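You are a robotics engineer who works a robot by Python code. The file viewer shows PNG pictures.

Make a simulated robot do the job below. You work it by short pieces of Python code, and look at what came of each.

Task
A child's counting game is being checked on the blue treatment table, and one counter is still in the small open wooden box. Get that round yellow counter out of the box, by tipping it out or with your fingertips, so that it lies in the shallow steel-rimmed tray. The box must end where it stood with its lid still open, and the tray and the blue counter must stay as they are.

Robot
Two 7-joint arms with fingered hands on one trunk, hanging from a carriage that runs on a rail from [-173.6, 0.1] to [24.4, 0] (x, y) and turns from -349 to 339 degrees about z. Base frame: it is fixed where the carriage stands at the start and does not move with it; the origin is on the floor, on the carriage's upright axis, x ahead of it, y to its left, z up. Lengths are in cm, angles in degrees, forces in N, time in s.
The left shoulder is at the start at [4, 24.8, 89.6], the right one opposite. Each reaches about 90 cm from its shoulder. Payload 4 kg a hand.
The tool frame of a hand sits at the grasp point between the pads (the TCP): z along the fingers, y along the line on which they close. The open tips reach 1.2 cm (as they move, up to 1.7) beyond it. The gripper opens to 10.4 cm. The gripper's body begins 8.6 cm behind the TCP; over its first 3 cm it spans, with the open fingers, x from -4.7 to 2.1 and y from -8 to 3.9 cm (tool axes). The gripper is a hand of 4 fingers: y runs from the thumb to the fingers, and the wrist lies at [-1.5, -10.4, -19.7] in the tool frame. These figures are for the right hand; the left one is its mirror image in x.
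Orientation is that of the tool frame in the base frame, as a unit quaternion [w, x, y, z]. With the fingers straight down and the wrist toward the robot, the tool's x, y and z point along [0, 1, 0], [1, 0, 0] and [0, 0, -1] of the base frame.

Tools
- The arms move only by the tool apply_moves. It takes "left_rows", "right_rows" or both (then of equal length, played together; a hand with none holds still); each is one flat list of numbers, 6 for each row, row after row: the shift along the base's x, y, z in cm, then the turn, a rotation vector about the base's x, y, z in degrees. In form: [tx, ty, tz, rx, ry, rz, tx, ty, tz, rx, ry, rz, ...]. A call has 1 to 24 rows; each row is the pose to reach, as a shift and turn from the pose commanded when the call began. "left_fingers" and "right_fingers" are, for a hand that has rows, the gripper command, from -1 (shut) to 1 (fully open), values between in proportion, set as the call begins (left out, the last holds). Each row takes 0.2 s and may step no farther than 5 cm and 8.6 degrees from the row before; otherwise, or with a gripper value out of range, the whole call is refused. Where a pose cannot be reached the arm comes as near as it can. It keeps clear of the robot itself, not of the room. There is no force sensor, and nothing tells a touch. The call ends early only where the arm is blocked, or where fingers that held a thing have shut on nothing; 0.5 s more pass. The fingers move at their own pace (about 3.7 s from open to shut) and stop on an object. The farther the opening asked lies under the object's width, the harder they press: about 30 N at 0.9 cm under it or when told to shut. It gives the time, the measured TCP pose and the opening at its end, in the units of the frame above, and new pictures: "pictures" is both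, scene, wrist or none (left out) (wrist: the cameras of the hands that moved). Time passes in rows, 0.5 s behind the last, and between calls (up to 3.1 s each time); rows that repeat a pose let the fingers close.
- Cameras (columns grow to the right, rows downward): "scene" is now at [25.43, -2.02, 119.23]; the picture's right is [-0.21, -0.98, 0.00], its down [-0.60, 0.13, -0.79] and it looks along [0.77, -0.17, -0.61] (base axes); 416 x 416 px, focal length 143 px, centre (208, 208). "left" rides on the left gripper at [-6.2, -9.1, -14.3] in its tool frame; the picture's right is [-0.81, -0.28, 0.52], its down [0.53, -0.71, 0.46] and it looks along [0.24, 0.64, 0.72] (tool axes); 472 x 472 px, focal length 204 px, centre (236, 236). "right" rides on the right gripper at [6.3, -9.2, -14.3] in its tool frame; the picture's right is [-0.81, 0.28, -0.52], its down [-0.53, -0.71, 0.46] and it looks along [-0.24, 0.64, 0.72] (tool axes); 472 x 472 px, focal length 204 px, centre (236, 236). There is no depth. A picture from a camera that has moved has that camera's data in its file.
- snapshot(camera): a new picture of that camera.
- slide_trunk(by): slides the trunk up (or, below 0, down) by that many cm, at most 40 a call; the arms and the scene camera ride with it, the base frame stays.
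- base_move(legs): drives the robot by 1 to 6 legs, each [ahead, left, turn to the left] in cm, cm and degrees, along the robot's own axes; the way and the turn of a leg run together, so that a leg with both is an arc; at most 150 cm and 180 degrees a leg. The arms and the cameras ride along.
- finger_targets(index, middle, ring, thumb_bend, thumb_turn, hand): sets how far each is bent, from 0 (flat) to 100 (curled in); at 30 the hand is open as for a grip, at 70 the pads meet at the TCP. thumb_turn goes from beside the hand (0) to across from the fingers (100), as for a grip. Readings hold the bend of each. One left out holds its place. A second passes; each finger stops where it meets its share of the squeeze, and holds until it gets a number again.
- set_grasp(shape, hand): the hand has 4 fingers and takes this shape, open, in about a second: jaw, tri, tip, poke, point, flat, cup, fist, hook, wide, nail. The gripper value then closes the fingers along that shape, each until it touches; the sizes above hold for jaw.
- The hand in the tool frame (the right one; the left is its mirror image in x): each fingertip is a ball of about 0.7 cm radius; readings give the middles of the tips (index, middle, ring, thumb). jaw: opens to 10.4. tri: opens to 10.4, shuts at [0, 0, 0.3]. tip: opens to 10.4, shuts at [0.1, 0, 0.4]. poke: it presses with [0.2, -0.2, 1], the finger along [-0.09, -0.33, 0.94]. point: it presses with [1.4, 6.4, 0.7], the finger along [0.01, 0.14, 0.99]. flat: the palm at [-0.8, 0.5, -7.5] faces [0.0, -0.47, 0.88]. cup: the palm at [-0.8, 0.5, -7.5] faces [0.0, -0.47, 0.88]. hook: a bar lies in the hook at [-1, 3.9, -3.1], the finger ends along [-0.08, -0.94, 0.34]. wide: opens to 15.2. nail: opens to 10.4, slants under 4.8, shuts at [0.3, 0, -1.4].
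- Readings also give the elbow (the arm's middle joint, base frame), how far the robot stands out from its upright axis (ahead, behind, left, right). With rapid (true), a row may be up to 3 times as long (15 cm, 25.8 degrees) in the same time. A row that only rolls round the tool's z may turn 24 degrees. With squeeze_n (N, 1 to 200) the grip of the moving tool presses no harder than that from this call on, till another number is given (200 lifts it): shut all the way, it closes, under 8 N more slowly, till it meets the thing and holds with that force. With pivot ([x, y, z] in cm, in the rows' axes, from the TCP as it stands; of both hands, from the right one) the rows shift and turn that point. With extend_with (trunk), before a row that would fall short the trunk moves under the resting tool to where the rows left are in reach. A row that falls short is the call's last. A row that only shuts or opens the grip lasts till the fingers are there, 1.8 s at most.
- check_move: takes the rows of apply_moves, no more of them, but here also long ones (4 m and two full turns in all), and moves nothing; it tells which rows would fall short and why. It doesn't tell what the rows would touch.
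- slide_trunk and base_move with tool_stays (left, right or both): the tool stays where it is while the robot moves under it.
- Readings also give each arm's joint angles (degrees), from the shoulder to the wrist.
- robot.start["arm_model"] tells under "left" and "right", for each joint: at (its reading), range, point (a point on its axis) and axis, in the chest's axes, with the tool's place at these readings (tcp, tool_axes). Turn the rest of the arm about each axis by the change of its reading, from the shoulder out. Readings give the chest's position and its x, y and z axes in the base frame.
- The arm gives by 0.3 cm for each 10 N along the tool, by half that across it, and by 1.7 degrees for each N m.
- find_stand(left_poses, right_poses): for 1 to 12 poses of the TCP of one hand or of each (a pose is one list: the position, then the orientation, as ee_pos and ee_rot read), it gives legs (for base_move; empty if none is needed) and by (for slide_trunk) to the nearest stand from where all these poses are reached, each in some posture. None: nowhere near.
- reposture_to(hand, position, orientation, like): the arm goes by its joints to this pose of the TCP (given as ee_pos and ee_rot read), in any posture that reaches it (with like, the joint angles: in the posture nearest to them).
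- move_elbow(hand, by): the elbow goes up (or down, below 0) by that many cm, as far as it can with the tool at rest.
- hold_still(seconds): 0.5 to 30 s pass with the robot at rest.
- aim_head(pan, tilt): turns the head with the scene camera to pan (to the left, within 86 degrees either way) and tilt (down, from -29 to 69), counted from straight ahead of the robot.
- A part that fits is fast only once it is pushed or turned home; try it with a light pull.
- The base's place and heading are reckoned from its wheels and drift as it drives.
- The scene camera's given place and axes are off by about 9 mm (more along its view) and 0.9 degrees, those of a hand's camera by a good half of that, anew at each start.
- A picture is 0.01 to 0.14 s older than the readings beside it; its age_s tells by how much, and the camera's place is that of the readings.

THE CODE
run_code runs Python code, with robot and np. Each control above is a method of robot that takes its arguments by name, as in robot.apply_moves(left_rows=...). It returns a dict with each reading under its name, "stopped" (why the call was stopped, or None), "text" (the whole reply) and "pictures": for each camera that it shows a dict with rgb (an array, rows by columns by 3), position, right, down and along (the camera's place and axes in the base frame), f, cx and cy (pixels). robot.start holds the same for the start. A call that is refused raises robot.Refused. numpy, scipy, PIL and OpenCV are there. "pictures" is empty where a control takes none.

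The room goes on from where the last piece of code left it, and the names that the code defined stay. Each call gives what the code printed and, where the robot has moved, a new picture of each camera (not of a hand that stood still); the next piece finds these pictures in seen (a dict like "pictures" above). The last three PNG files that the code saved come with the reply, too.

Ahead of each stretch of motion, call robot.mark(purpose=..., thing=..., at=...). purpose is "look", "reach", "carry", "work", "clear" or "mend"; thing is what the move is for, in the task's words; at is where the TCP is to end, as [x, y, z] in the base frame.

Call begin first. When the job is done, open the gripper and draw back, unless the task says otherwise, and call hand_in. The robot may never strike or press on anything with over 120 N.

Request:
begin()

```text
The code runs in /workdir/runs/start0.
time: 0.0
left_ee_pos: [54.39, 15.47, 84.38]
left_ee_rot: [0.0, 0.707, 0.707, 0.0]
left_grip_width: 10.39
left_shape: jaw
left_bend: [30.0, 30.0, 30.0, 30.0, 97.0]
left_fingertips: [[-0.57, 5.92, 0.31], [1.13, 5.83, 0.43], [2.84, 6.03, 0.0], [-0.03, -5.92, 0.21]]
left_joint angles: [63.8, 27.5, -33.7, 111.4, 40.9, -115.2, 43.9]
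left_elbow: [31.75, 38.6, 78.71]
right_ee_pos: [52.66, -32.09, 83.12]
right_ee_rot: [0.0, 0.707, 0.707, 0.0]
right_grip_width: 10.37
right_shape: jaw
right_bend: [30.0, 30.0, 30.0, 30.0, 97.0]
right_fingertips: [[0.51, 5.81, 0.26], [-1.07, 5.83, 0.34], [-2.81, 5.88, -0.03], [0.02, -5.92, 0.19]]
right_joint angles: [50.0, 48.7, -15.8, 115.3, 53.1, -106.9, 30.4]
right_elbow: [22.82, -48.69, 77.78]
trunk travel left (down, up): [-9.8, 66.5]
robot x, y, heading: [0.02, 0.03, -0.1]
stands out: [62.0, 9.4, 46.0, 56.9]
chest position: [-0.02, -0.02, 89.73]
chest axes: [[1.0, 0.0, 0.0], [0.0, 1.0, 0.0], [0.0, 0.0, 1.0]]
head pan, tilt: [-12.1, 38.0]
at 0 s; pictures: scene, right, left
```

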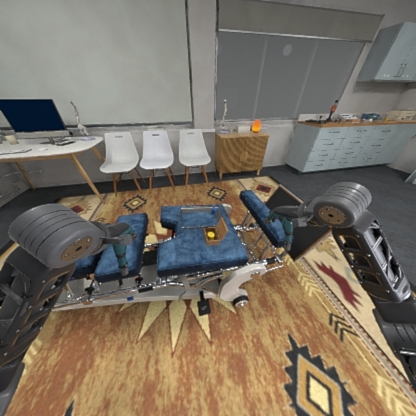

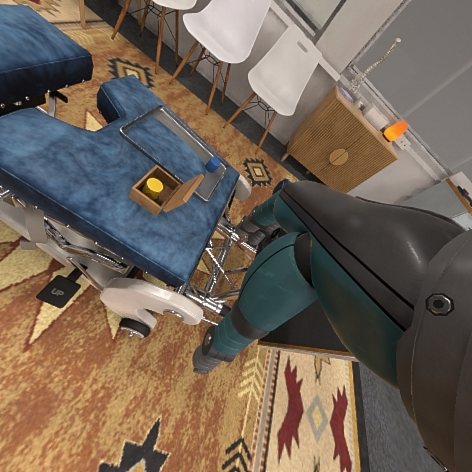

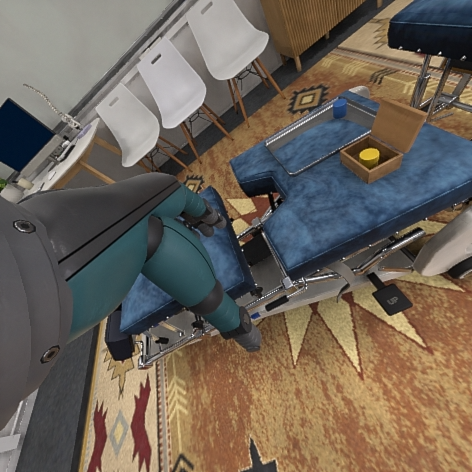

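```python
from PIL import Image
import cv2
P=robot.start['pictures']
for k,v in P.items():
    print(k,{a:b for a,b in v.items() if a!='rgb'})
def crop(p,x0,y0,x1,y1,s,name):
    im=Image.fromarray(np.array(p['rgb']).astype(np.uint8)).crop((x0,y0,x1,y1)).resize(((x1-x0)*s,(y1-y0)*s),Image.BICUBIC)
    im.save(name)
crop(P['scene'],150,190,270,290,8,'s.png')
crop(P['right'],105,90,255,240,7,'r.png')
crop(P['left'],255,75,445,205,6,'l.png')
print(robot.start.keys())
print(robot.start['arm_model'])
```

```text
scene {'position': array([ 25.43,  -2.02, 119.23]), 'right': array([-0.2095, -0.9778,  0.    ]), 'down': array([-0.6014,  0.1288, -0.7885]), 'along': array([ 0.771 , -0.1652, -0.615 ]), 'f': 142.7, 'cx': 208.0, 'cy': 208.0, 'age_s': 0.026}
right {'position': array([ 43.51, -25.78,  97.44]), 'right': array([ 0.277 , -0.8097,  0.5174]), 'down': array([-0.7138, -0.5339, -0.4533]), 'along': array([ 0.6433, -0.2438, -0.7258]), 'f': 203.5, 'cx': 236.0, 'cy': 236.0, 'age_s': 0.045}
left {'position': array([45.19,  9.23, 98.75]), 'right': array([-0.2737, -0.8103, -0.5181]), 'down': array([-0.713 ,  0.5325, -0.4562]), 'along': array([ 0.6455,  0.2446, -0.7235]), 'f': 203.5, 'cx': 236.0, 'cy': 236.0, 'age_s': 0.038}
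dict_keys(['stopped', 'text', 'time', 'left_ee_pos', 'left_ee_rot', 'left_grip_width', 'left_shape', 'left_bend', 'left_fingertips', 'left_joint angles', 'left_elbow', 'right_ee_pos', 'right_ee_rot', 'right_grip_width', 'right_shape', 'right_bend', 'right_fingertips', 'right_joint angles', 'right_elbow', 'trunk travel left (down, up)', 'robot x, y, heading', 'stands out', 'chest position', 'chest axes', 'head pan, tilt', 'pictures', 'arm_model'])
{'left': {'at': [63.79, 27.5, -33.73, 111.44, 40.94, -115.17, 43.87], 'range': [[-66.0, 170.0], [-23.0, 147.0], [-147.0, 147.0], [2.0, 144.0], [-164.0, 164.0], [-115.0, 115.0], [-172.0, 172.0]], 'point': [[4.0, 17.65, 0.0], [4.0, 24.83, 0.0], [11.74, 29.32, -3.81], [31.66, 38.3, -10.76], [37.59, 32.01, -2.94], [43.93, 17.02, 14.57], [47.24, 17.02, 10.17]], 'axis': [[0.0, -1.0, 0.0], [0.4417, 0.0, 0.8972], [-0.7958, -0.4618, 0.3918], [0.0993, -0.7377, -0.6678], [-0.2652, 0.6272, -0.7323], [-0.5534, -0.7209, -0.4171], [-0.6018, -0.0001, 0.7987]], 'slides': [False, False, False, False, False, False, False], 'tcp': [54.37, 15.52, -5.16], 'tool_axes': [[-0.0001, 1.0, 0.0], [1.0, 0.0001, 0.0], [0.0, 0.0, -1.0]]}, 'right': {'at': [49.97, 48.66, -15.83, 115.32, 53.09, -106.87, 30.35], 'range': [[-66.0, 170.0], [-23.0, 147.0], [-147.0, 147.0], [2.0, 144.0], [-164.0, 164.0], [-115.0, 115.0], [-172.0, 172.0]], 'point': [[4.0, -17.65, 0.0], [4.0, -24.83, 0.0], [8.92, -32.14, -4.13], [22.79, -48.64, -11.92], [30.67, -45.04, -4.11], [42.27, -33.48, 13.3], [45.57, -33.48, 8.9]], 'axis': [[0.0, -1.0, 0.0], [-0.6432, 0.0, -0.7657], [0.5057, -0.7508, -0.4249], [-0.3776, -0.6354, 0.6735], [0.4849, 0.4839, 0.7285], [0.404, -0.8627, 0.3042], [0.6015, 0.0, -0.7988]], 'slides': [False, False, False, False, False, False, False], 'tcp': [52.7, -31.98, -6.43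], 'tool_axes': [[-0.0004, 1.0, -0.0002], [1.0, 0.0004, -0.0004], [-0.0004, -0.0002, -1.0]]}}
at 0 s; pictures: s.png, r.png, l.png
```

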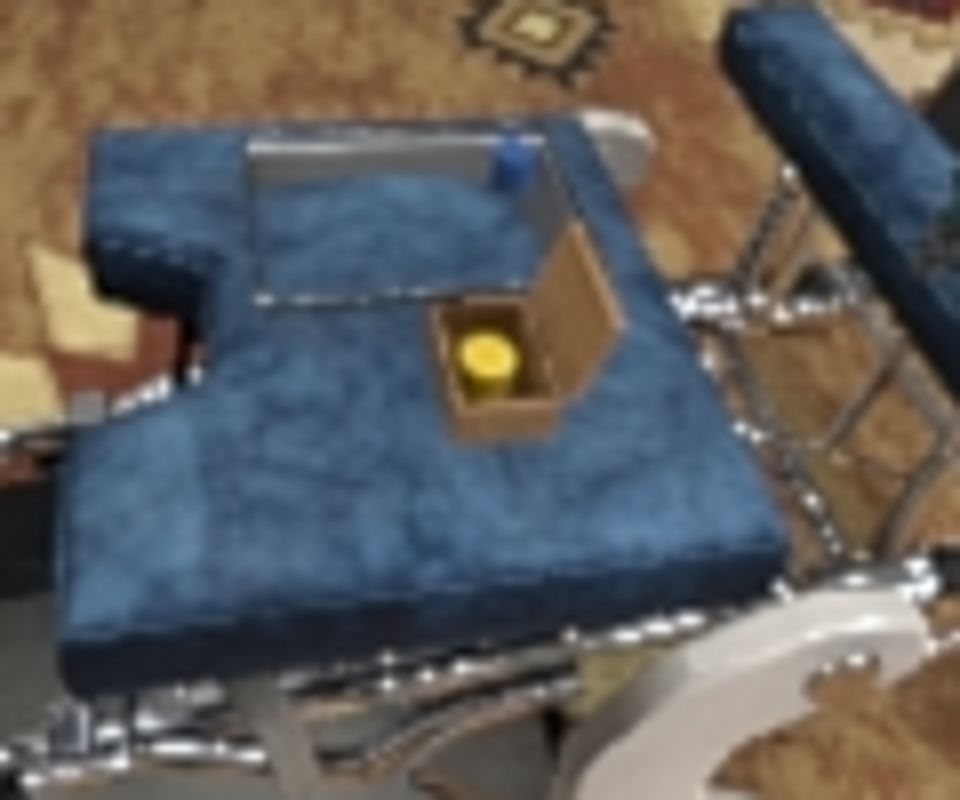

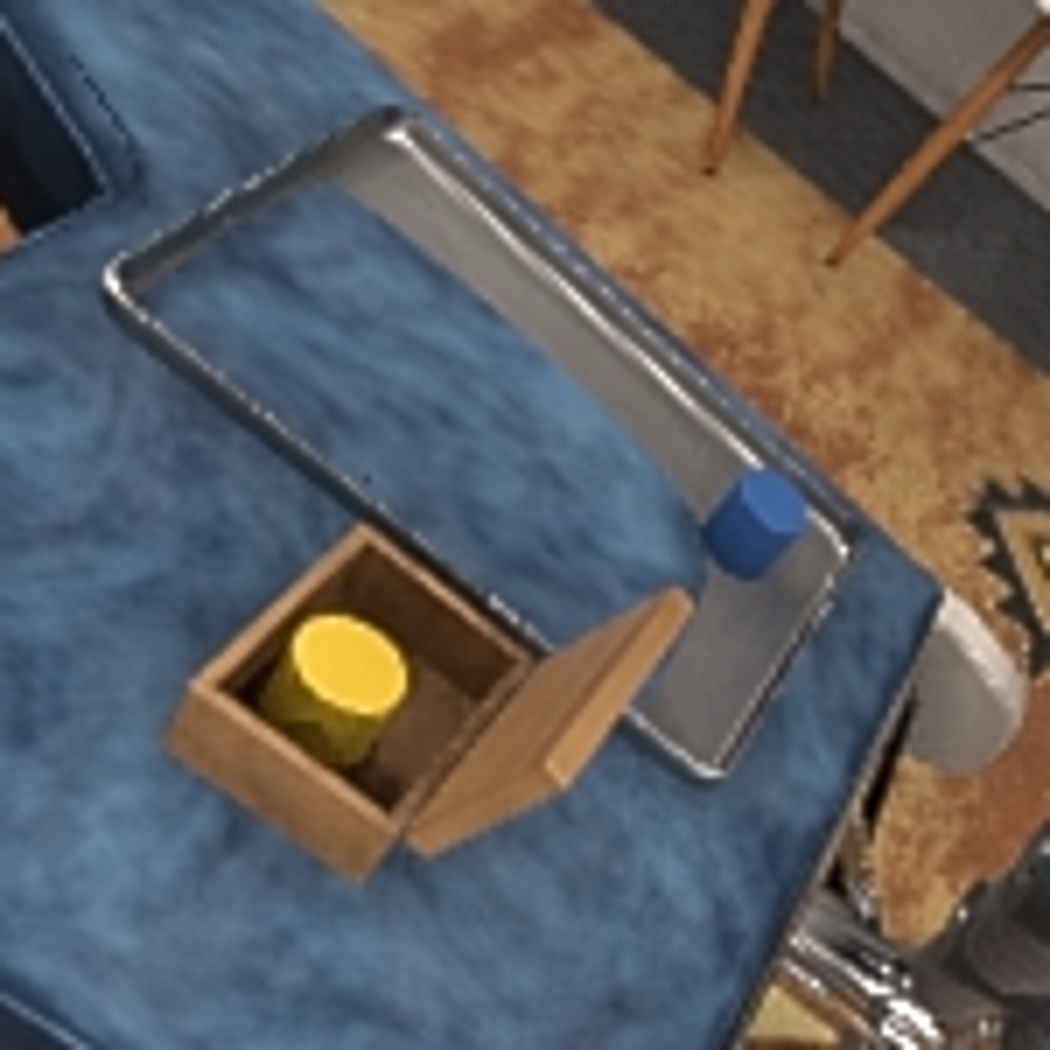

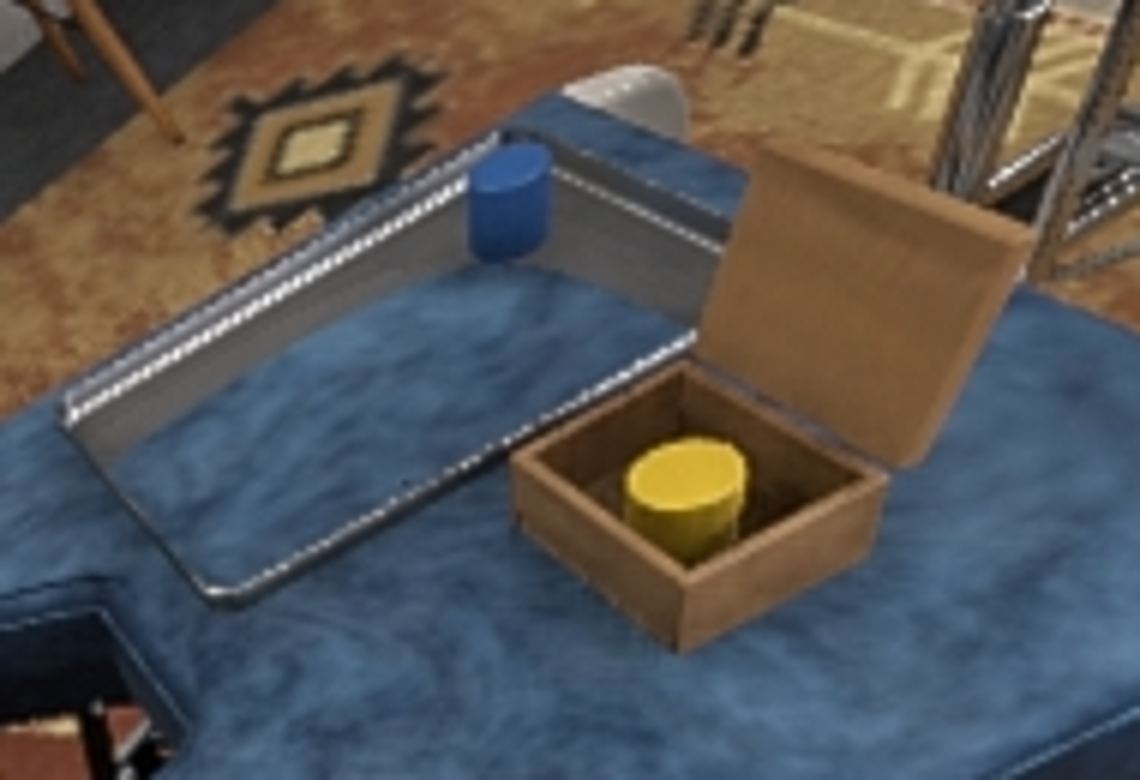

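```python
def ray(p,u,v):
    d=p['along']+p['right']*(u-p['cx'])/p['f']+p['down']*(v-p['cy'])/p['f']
    return np.array(p['position'],float),d/np.linalg.norm(d)
def tri(obs):
    A=np.zeros((3,3));b=np.zeros(3)
    rs=[ray(p,u,v) for p,u,v in obs]
    for o,d in rs:
        M=np.eye(3)-np.outer(d,d);A+=M;b+=M@o
    x=np.linalg.solve(A,b)
    return x,[round(float(np.linalg.norm(np.cross(x-o,d))),2) for o,d in rs]
def proj(p,x):
    d=np.array(x)-p['position'];z=d@p['along']
    return np.array([p['cx']+p['f']*(d@p['right'])/z,p['cy']+p['f']*(d@p['down'])/z])
def onz(p,u,v,z):
    o,d=ray(p,u,v);return o+d*(z-o[2])/d[2]
R_=lambda X,Y:(P['right'],105+X/7,90+Y/7)
L_=lambda X,Y:(P['left'],255+X/6,75+Y/6)
S_=lambda X,Y:(P['scene'],150+X/8,190+Y/8)
pts={'A':[(192,685),(686,582),(452,408)],'B':[(364,525),(512,456),(432,303)],'C':[(538,660),(692,355),(530,297)],'D':[(397,830),(888,475),(560,402)],
'Ab':[(165,745),(680,652),(458,442)],'Db':[(360,882),(872,555),(552,436)],'Y':[(349,664),(686,472),(489,354)],'Bl':[(772,500),(510,167),(513,148)],
'lidfar':[(685,590),(765,140),(578,222)],'lidnear':[(560,780),(1035,235),(622,322)],
'trayNL':[(105,280),(215,602),(255,303)],'trayFL':[(390,108),(58,405),(248,135)],'trayFR':[(858,540),(505,128),(545,128)]}
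for k,(r,l,s) in pts.items():
    x,e=tri([R_(*r),L_(*l)]);x3,e3=tri([R_(*r),L_(*l),S_(*s)])
    print(k,x.round(2),e,x3.round(2),e3)
```

```text
A [ 76.33 -11.7   55.79] [0.89, 0.89] [ 76.21 -11.8   55.75] [0.78, 1.02, 0.31]
B [ 87.28 -11.66  55.73] [0.82, 0.82] [ 86.83 -11.96  55.8 ] [0.6, 1.16, 0.81]
C [ 87.27 -19.61  54.85] [0.72, 0.72] [ 86.86 -19.86  54.83] [0.48, 1.07, 0.8]
D [ 76.6  -19.5   54.54] [0.81, 0.81] [ 76.42 -19.65  54.42] [0.61, 1.03, 0.51]
Ab [ 76.32 -11.3   52.04] [0.91, 0.91] [ 76.05 -11.67  52.17] [0.82, 1.14, 0.76]
Db [ 76.49 -19.1   50.73] [0.82, 0.82] [ 76.35 -19.25  50.62] [0.66, 1.0, 0.44]
Y [ 80.74 -14.84  56.01] [0.88, 0.88] [ 80.47 -15.1   56.03] [0.73, 1.12, 0.64]
Bl [105.97 -23.37  54.72] [0.74, 0.74] [105.49 -23.44  54.76] [0.51, 1.01, 0.55]
lidfar [ 87.82 -23.1   61.76] [0.69, 0.69] [ 87.31 -23.37  61.76] [0.45, 1.1, 0.92]
lidnear [ 76.5  -23.47  61.59] [0.73, 0.73] [ 76.38 -23.64  61.57] [0.65, 0.86, 0.4]
trayNL [91.08  1.39 55.05] [0.85, 0.85] [90.54  1.15 55.11] [0.53, 1.21, 0.73]
trayFL [111.38   1.08  56.03] [0.98, 0.98] [110.36   0.61  56.4 ] [0.75, 1.34, 0.82]
trayFR [114.59 -28.16  50.49] [1.14, 1.14] [113.52 -28.33  50.71] [0.75, 1.65, 1.12]
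at 0 s; pictures: none, as the robot has not moved
```

```python
crop(P['scene'],40,170,340,350,4,'s.png')
crop(P['right'],0,0,300,380,3,'r.png')
crop(P['left'],172,0,472,380,3,'l.png')
```

```text
at 0 s; pictures: s.png, r.png, l.png
```

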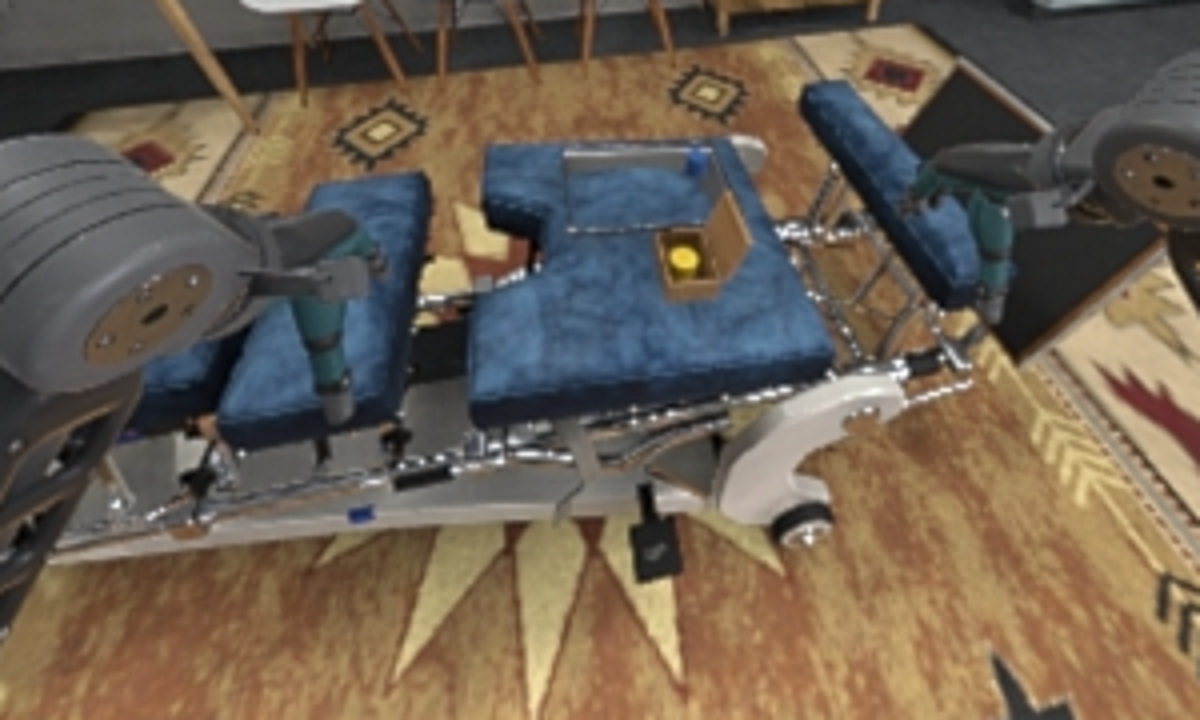

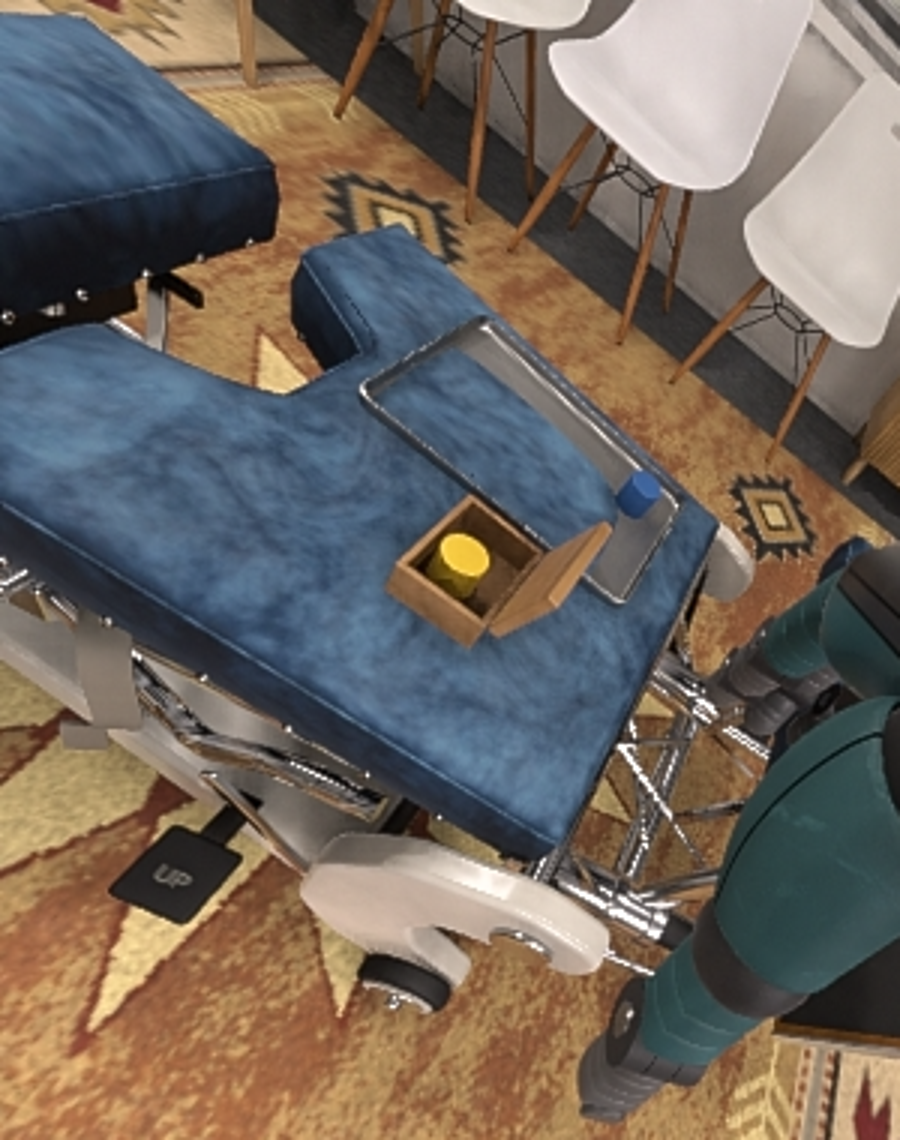

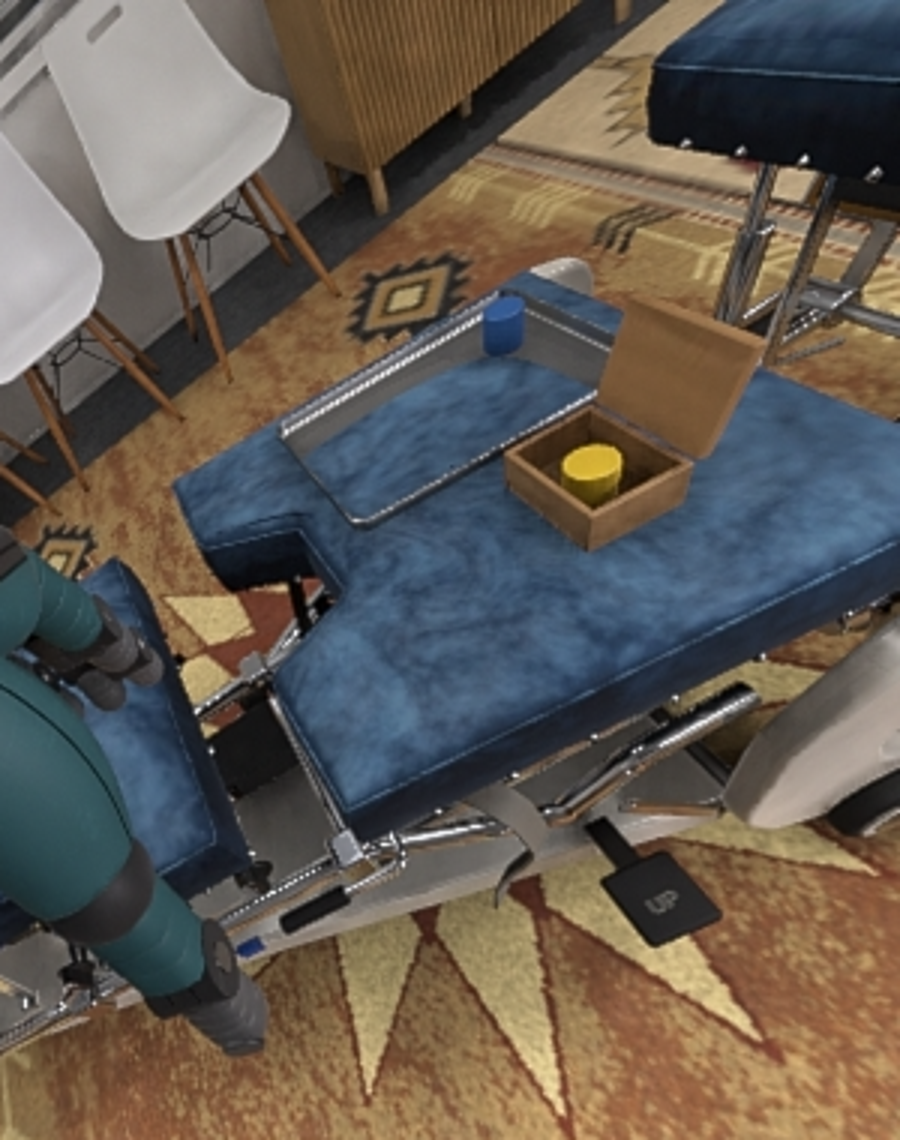

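```python
from scipy.optimize import least_squares
from scipy.spatial.transform import Rotation as Rot
R3=lambda X,Y:('right',X/3,Y/3)
L3=lambda X,Y:('left',172+X/3,Y/3)
S4=lambda X,Y:('scene',40+X/4,170+Y/4)
obs={}
for k,(r,l,s) in pts.items():
    if k.startswith('tray'):continue
    obs[k]=[('right',)+R_(*r)[1:],('left',)+L_(*l)[1:],('scene',)+S_(*s)[1:]]
fl={'d1':[R3(768,516),L3(405,299),S4(708,92)],'d2':[R3(392,217),S4(380,133)],
'st1':[R3(88,1035),L3(567,1120),S4(683,682)],'st2':[R3(342,1018),L3(765,1043),S4(783,573)],
'ch1':[R3(675,380),L3(228,380),S4(586,66)],'ch2':[R3(770,460),L3(338,295),S4(673,62)]}
obs.update(fl);obs['up']=[R3(172,879),L3(661,902),S4(655,552)]
for k in list(fl)+['up']:
    print(k,*tri([(P[c],u,v) for c,u,v in obs[k]]))
def adj(p,d):
    Rm=Rot.from_rotvec(np.radians(d[3:6])).as_matrix()
    q=dict(p);q['position']=p['position']+d[:3]
    for a in('right','down','along'):q[a]=Rm@p[a]
    return q
names=list(obs);cams=['right','left','scene']
x0=np.concatenate([np.zeros(18)]+[tri([(P[c],u,v) for c,u,v in obs[k]])[0] for k in names])
def res(x):
    C={c:adj(P[c],x[6*i:6*i+6]) for i,c in enumerate(cams)}
    r=list(x[:12]/0.35)+list(x[12:18]/0.6)
    for j,k in enumerate(names):
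        X=x[18+3*j:21+3*j]
        for c,u,v in obs[k]: r+=list((proj(C[c],X)-[u,v])/0.6)
        if k in fl:r.append((X[2]-0.3)/0.5)
    return np.array(r)
so=least_squares(res,x0,loss='soft_l1')
print(so.x[:18].reshape(3,6).round(2),np.sqrt(np.mean(so.fun**2)))
for j,k in enumerate(names):print(k,so.x[18+3*j:21+3*j].round(2))
C0={c:adj(P[c],so.x[6*i:6*i+6]) for i,c in enumerate(cams)}
```

```text
d1 [207.76040548 -54.38797488   1.62780028] [1.64, 2.21, 1.04]
d2 [197.59474819  61.19457185   6.79304826] [0.36, 0.36]
st1 [43.36419038  0.48217109  5.96658023] [8.27, 16.08, 7.92]
st2 [ 49.2744949  -19.39529096   9.28642264] [8.72, 15.35, 6.74]
ch1 [241.6553879   -9.33933958  -1.12852641] [1.31, 1.56, 1.72]
ch2 [239.47066552 -47.93168529  -1.37771543] [0.78, 1.48, 0.72]
up [57.86040498 -5.42916342 12.96288353] [1.41, 1.55, 0.76]
[[ 0.3   6.43  0.3   0.72 -0.22 -1.24]
 [-0.93 -1.04 -2.75 -4.21  0.45  3.09]
 [ 0.33 -0.05  1.36  3.37  0.13 -0.52]] 6.913211026214966
A [68.96 -8.55 65.19]
B [78.06 -8.56 64.59]
C [ 78.23 -14.79  63.8 ]
D [ 69.33 -14.57  64.27]
Ab [68.7  -8.31 62.6 ]
Db [ 68.99 -14.25  61.7 ]
Y [ 72.7  -10.99  65.04]
Bl [ 94.99 -18.05  62.38]
lidfar [ 79.46 -17.61  68.72]
lidnear [ 69.85 -17.68  69.28]
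d1 [208.06 -50.67   0.43]
d2 [215.62  73.52   0.34]
st1 [43.34  1.2   0.09]
st2 [ 52.96 -20.5    0.18]
ch1 [238.27  -5.79   0.29]
ch2 [237.22 -43.94   0.32]
up [53.37 -4.57 39.46]
at 0 s; pictures: none, as the robot has not moved
```

```python
for o in [R3(88,1035),R3(342,1018),L3(368,1103),L3(567,1120),L3(765,1043),S4(683,682),S4(783,573),S4(395,680)]:
    print(o,onz(P[o[0]],o[1],o[2],0.3).round(1))
```

```text
('right', 29.333333333333332, 345.0) [42.2 -6.8  0.3]
('right', 114.0, 339.3333333333333) [ 52.3 -28.    0.3]
('left', 294.6666666666667, 367.6666666666667) [54.1 39.2  0.3]
('left', 361.0, 373.3333333333333) [44.9 17.   0.3]
('left', 427.0, 347.6666666666667) [45.  -5.9  0.3]
('scene', 210.75, 340.5) [43.8 -7.7  0.3]
('scene', 235.75, 313.25) [ 53.9 -27.9   0.3]
('scene', 138.75, 340.0) [53.4 35.9  0.3]
at 0 s; pictures: none, as the robot has not moved
```

```python
obs['st1']=[R3(88,1035),L3(765,1043),S4(683,682)];obs['st2']=[R3(342,1018),S4(783,573)]
x0=np.concatenate([np.zeros(18)]+[tri([(P[c],u,v) for c,u,v in obs[k]])[0] for k in names])
so=least_squares(res,x0,loss='soft_l1')
print(so.x[:18].reshape(3,6).round(2),np.sqrt(np.mean(so.fun**2)))
X0={k:so.x[18+3*j:21+3*j] for j,k in enumerate(names)}
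for k in names:print(k,X0[k].round(2))
C0={c:adj(P[c],so.x[6*i:6*i+6]) for i,c in enumerate(cams)}
crop(P['right'],122,158,210,222,12,'r.png')
crop(P['left'],332,92,432,190,11,'l.png')
```

```text
[[ 1.12  0.16 -0.24  0.01 -0.31 -0.16]
 [-0.5  -0.18  0.01 -0.3   0.36 -0.04]
 [-0.14  0.04  1.36  0.41 -0.03  0.01]] 0.6341229360749256
A [ 76.09 -12.01  56.44]
B [ 86.86 -12.01  56.34]
C [ 86.57 -19.77  55.73]
D [ 76.13 -19.62  55.47]
Ab [ 76.06 -11.64  52.77]
Db [ 76.03 -19.23  51.74]
Y [ 80.34 -15.12  56.75]
Bl [104.87 -23.43  55.64]
lidfar [ 87.01 -23.17  62.59]
lidnear [ 75.92 -23.48  62.53]
d1 [210.53 -55.41   0.39]
d2 [211.8   67.63   0.37]
st1 [43.9  -6.63  0.3 ]
st2 [ 53.99 -27.8    0.25]
ch1 [ 2.3934e+02 -9.3200e+00  2.2000e-01]
ch2 [236.97 -47.71   0.28]
up [58.   -5.35 13.78]
at 0 s; pictures: r.png, l.png
```

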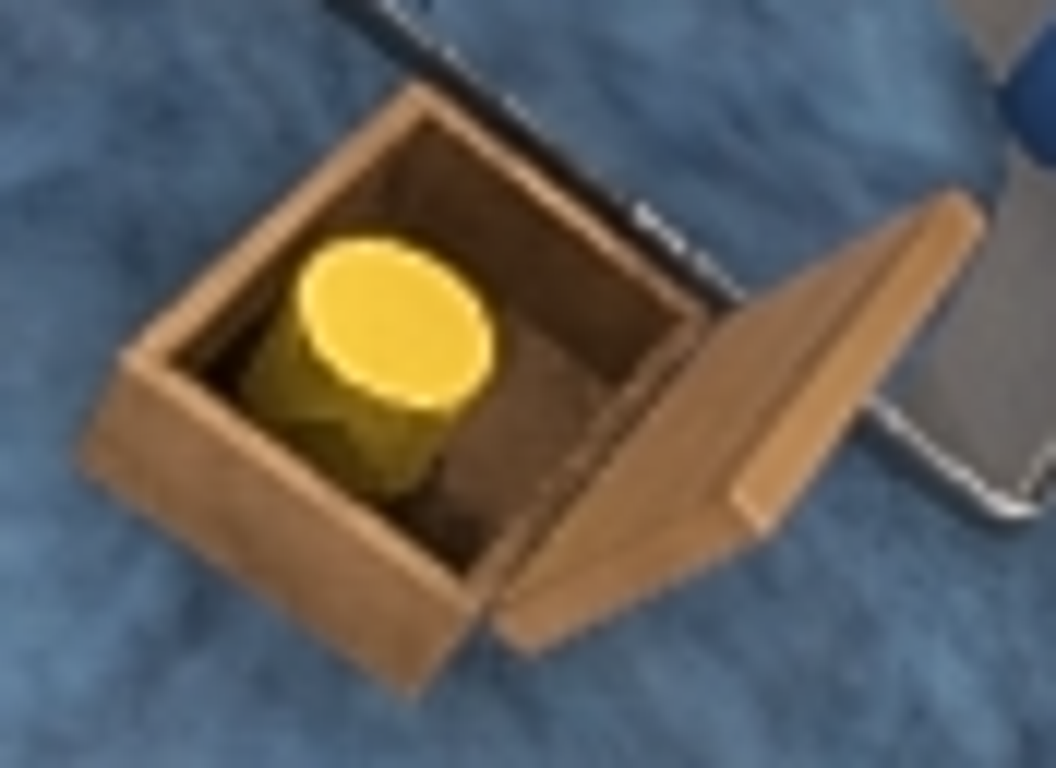

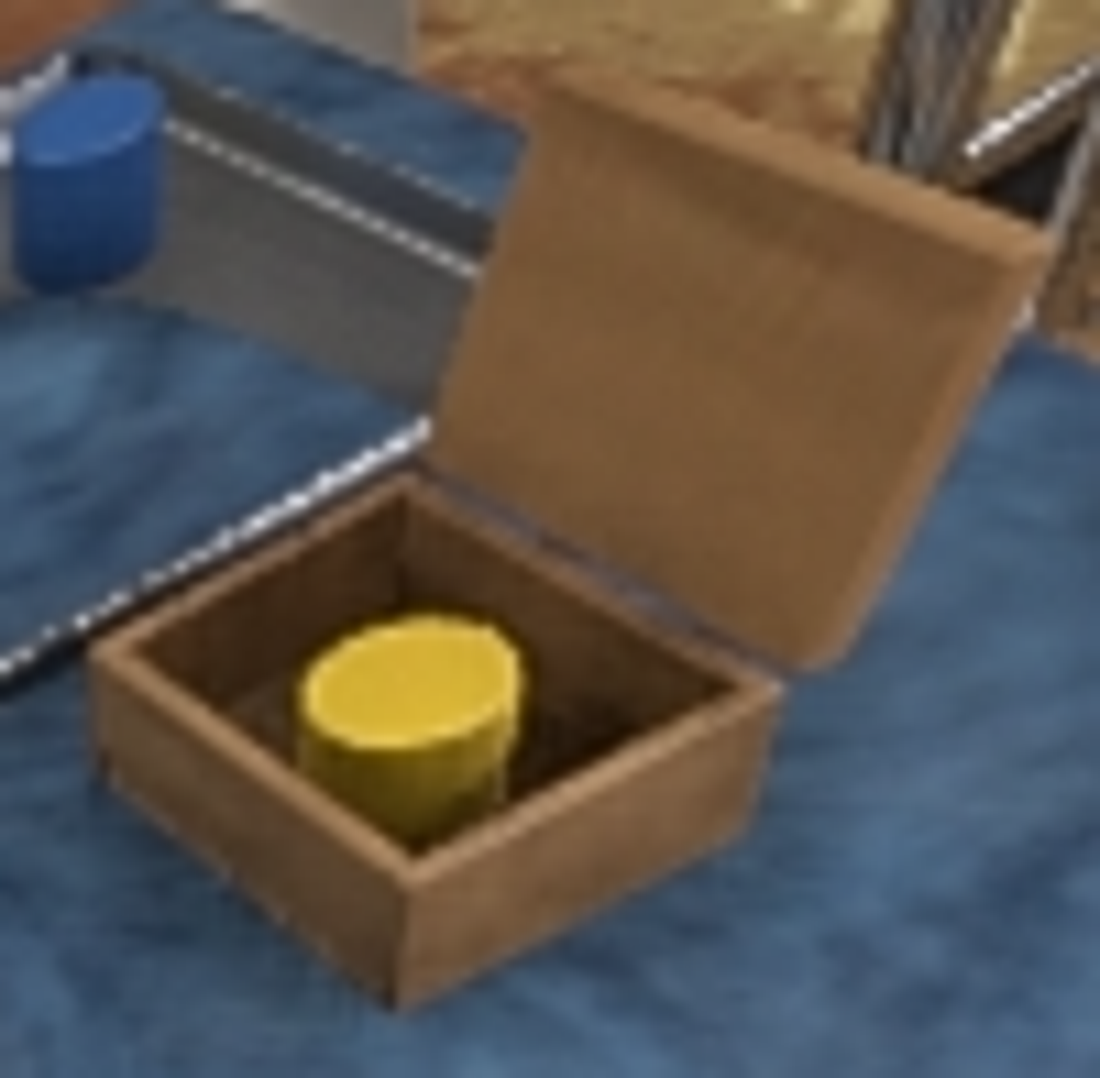

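```python
T=lambda *o:tri([(C0[c],u,v) for c,u,v in o])
print('rcush far',*T(L3(655,68),S4(805,92)))
print('lcush far',*T(R3(275,165),S4(425,173)))
for o in [S4(950,290),S4(980,255),S4(850,82)]:print('rc',onz(C0['scene'],o[1],o[2],T(L3(655,68),S4(805,92))[0][2]))
for o in [S4(400,395),S4(220,420)]:print('lc',onz(C0['scene'],o[1],o[2],T(R3(275,165),S4(425,173))[0][2]))
def onplane(p,u,v,x0,n):
    o,d=ray(p,u,v);return o+d*((x0-o)@n)/(d@n)
n=np.array([0,-np.sin(np.radians(6.5)),np.cos(np.radians(6.5))])
def topedge(p,c,w=30,s=8,thr=None):
    x0,y0=int(c[0]-w),int(c[1]-w)
    im=cv2.resize(np.array(p['rgb']).astype(np.float32)[y0:y0+2*w,x0:x0+2*w],None,fx=s,fy=s,interpolation=cv2.INTER_CUBIC)
    sc=(im[...,0]+im[...,1])/2-im[...,2]*0.7
    ref=sc[w*s-4:w*s+4,w*s-4:w*s+4].mean()
    m=(sc>ref*(thr or 0.68)).astype(np.uint8)
    cs,_=cv2.findContours(m,cv2.RETR_EXTERNAL,cv2.CHAIN_APPROX_NONE)
    cc=[k for k in cs if cv2.pointPolygonTest(k,(w*s,w*s),False)>0][0][:,0,:]
    return (cc+0.5)/s+[x0,y0]
for c in('right','left'):
    e=topedge(P[c],proj(C0[c],X0['Y']))
    W=np.array([onplane(C0[c],u,v,X0['Y'],n) for u,v in e])
    print(c,cv2.fitEllipse(W[:,:2].astype(np.float32)))
for k in('trayNL','trayFL','trayFR'):
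    r,l,s=pts[k];print(k,*T(('right',)+R_(*r)[1:],('left',)+L_(*l)[1:],('scene',)+S_(*s)[1:]))
q=[0,0.7071,0.7071,0]
print(robot.find_stand(right_poses=[[80.3,-15.1,55]+q,[80.3,-15.1,66]+q,[99,-12,55]+q,[99,-12,68]+q])['text'])
```

```text
rcush far [116.96848199 -48.54721661  58.90093071] [0.61, 0.61]
lcush far [114.69413863  26.32433088  52.73677385] [0.37, 0.37]
rc [ 65.21568463 -48.02442072  58.90093071]
rc [ 69.82121902 -55.75067754  58.90093071]
rc [117.55351165 -59.01864181  58.90093071]
lc [69.33744897 23.97287799 52.73677385]
lc [70.6366244  44.87539509 52.73677385]
right ((80.2453384399414, -15.204095840454102), (3.817091464996338, 4.033066749572754), 112.54391479492188)
left ((80.18087005615234, -15.026229858398438), (3.7259745597839355, 4.270186424255371), 92.20049285888672)
trayNL [91.10342339  1.08942529 55.11893229] [0.11, 0.21, 0.31]
trayFL [111.36389043   0.56582332  56.21249583] [0.28, 0.11, 0.18]
trayFR [112.94368881 -28.21251048  51.5741501 ] [0.27, 0.54, 0.39]
legs: [[22.55, -0.01, 0.0], [0.0, 0.0, 30.0]]
by: 0.0
at 0 s; pictures: scene
```

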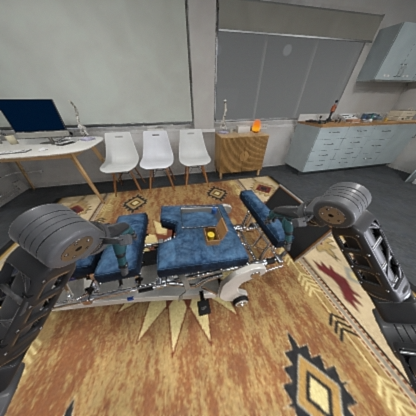

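```python
AM=robot.start['arm_model']['right']
def fk(qd):
    Rm=np.eye(3);t=np.zeros(3);pp=[]
    for i in range(7):
        a=np.array(AM['axis'][i]);p=np.array(AM['point'][i])
        pp.append(Rm@p+t)
        Ri=Rot.from_rotvec(a/np.linalg.norm(a)*np.radians(qd[i]-AM['at'][i])).as_matrix()
        t=Rm@(p-Ri@p)+t;Rm=Rm@Ri
    return Rm@np.array(AM['tcp'])+t,Rm@np.array(AM['tool_axes']).T,pp
Rdown=np.array([[0,1,0],[1,0,0],[0,0,-1.]]).T
rg=np.array(AM['range'])
def ik(pos,Rt,chest):
    def f(q):
        p,Rm,_=fk(q)
        return np.concatenate([p+chest-pos,np.degrees(Rot.from_matrix(Rm@Rt.T).as_rotvec())*0.5,0.002*(q-AM['at'])])
    s=least_squares(f,np.array(AM['at']),bounds=(rg[:,0],rg[:,1]))
    return s.x.round(0),np.abs(s.fun[:6]).max().round(2),(fk(s.x)[2][3]+chest).round(0)
Rt=Rot.from_euler('x',7,degrees=True).as_matrix()@Rdown
for ch in([23,0,89.7],[24,0,89.7],[23,0,82]):
    for pos in([80.3,-15.1,56],[80.3,-16,66],[98.5,-12,56],[98.5,-13,64]):
        print(ch,pos,*ik(np.array(pos),Rt,np.array(ch)))
```

```text
[23, 0, 89.7] [80.3, -15.1, 56] [ 30.  31. -37. 106.  24. -77.  43.] 0.0 [ 43. -40.  66.]
[23, 0, 89.7] [80.3, -16, 66] [ 38.  33. -33. 111.  32. -89.  43.] 0.0 [ 47. -41.  69.]
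[23, 0, 89.7] [98.5, -12, 56] [ 56.  10. -40.  53.  27. -61.  28.] 0.0 [ 55. -28.  74.]
[23, 0, 89.7] [98.5, -13, 64] [ 60.  12. -38.  59.  30. -70.  28.] 0.0 [ 56. -30.  76.]
[24, 0, 89.7] [80.3, -15.1, 56] [ 28.  32. -37. 108.  24. -78.  44.] 0.0 [ 44. -41.  66.]
[24, 0, 89.7] [80.3, -16, 66] [ 37.  33. -33. 113.  32. -90.  44.] 0.0 [ 47. -41.  69.]
[24, 0, 89.7] [98.5, -12, 56] [ 54.  11. -40.  57.  27. -62.  29.] 0.0 [ 55. -29.  73.]
[24, 0, 89.7] [98.5, -13, 64] [ 59.  13. -38.  63.  30. -71.  29.] 0.0 [ 57. -31.  75.]
[23, 0, 82] [80.3, -15.1, 56] [ 37.  32. -35. 110.  30. -87.  44.] 0.0 [ 46. -40.  61.]
[23, 0, 82] [80.3, -16, 66] [ 48.  31. -32. 111.  37. -98.  43.] 0.0 [ 50. -40.  65.]
[23, 0, 82] [98.5, -12, 56] [ 60.  11. -39.  58.  29. -70.  29.] 0.0 [ 56. -29.  68.]
[23, 0, 82] [98.5, -13, 64] [ 67.  12. -37.  60.  32. -77.  28.] 0.0 [ 57. -30.  72.]
at 0 s; pictures: none, as the robot has not moved
```

```python
robot.mark(purpose="reach",thing="round yellow counter",at=[75.2,-32.1,83.1])
r=robot.base_move(legs=[[22.5,0,0]])
print(r['text'])
P1={c:robot.snapshot(camera=c)['pictures'][c] for c in cams}
def cropat(p,X,w,s,name):
    c=proj(p,X);x0,y0=int(c[0]-w),int(c[1]-w);crop(p,x0,y0,x0+2*w,y0+2*w,s,name);print(name,x0,y0,s)
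cropat(P1['scene'],[90,-14,55],60,8,'s.png')
cropat(P1['right'],[89,-14,55],105,5,'r.png')
cropat(P1['left'],[89,-14,55],105,5,'l.png')
```

```text
time: 2.1
left_ee_pos: [77.0, 15.31, 84.39]
left_ee_rot: [0.001, 0.708, 0.706, 0.001]
left_grip_width: 10.39
left_shape: jaw
left_bend: [30.0, 30.0, 30.0, 30.0, 97.0]
left_fingertips: [[-0.57, 5.92, 0.31], [1.13, 5.83, 0.43], [2.84, 6.03, 0.0], [-0.03, -5.92, 0.21]]
left_joint angles: [63.8, 27.5, -33.7, 111.4, 40.9, -115.2, 43.9]
left_elbow: [54.59, 38.15, 78.84]
right_ee_pos: [75.24, -32.23, 83.27]
right_ee_rot: [0.0, 0.708, 0.706, 0.001]
right_grip_width: 10.37
right_shape: jaw
right_bend: [30.0, 30.0, 30.0, 30.0, 97.0]
right_fingertips: [[0.51, 5.81, 0.26], [-1.07, 5.83, 0.34], [-2.81, 5.88, -0.03], [0.02, -5.92, 0.19]]
right_joint angles: [50.0, 48.7, -15.8, 115.3, 53.1, -106.9, 30.4]
right_elbow: [45.27, -48.77, 77.88]
trunk travel left (down, up): [-9.8, 66.5]
robot x, y, heading: [22.59, 0.02, -0.1]
stands out: [62.1, 9.4, 46.0, 56.9]
chest position: [22.8, -0.03, 89.6]
chest axes: [[1.0, -0.003, 0.0008], [0.003, 1.0, 0.0], [-0.0008, 0.0, 1.0]]
head pan, tilt: [-12.1, 38.0]
s.png 153 194 8
r.png 9 115 5
l.png 313 93 5
at 2 s; pictures: scene, right, left, s.png, r.png, l.png
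```

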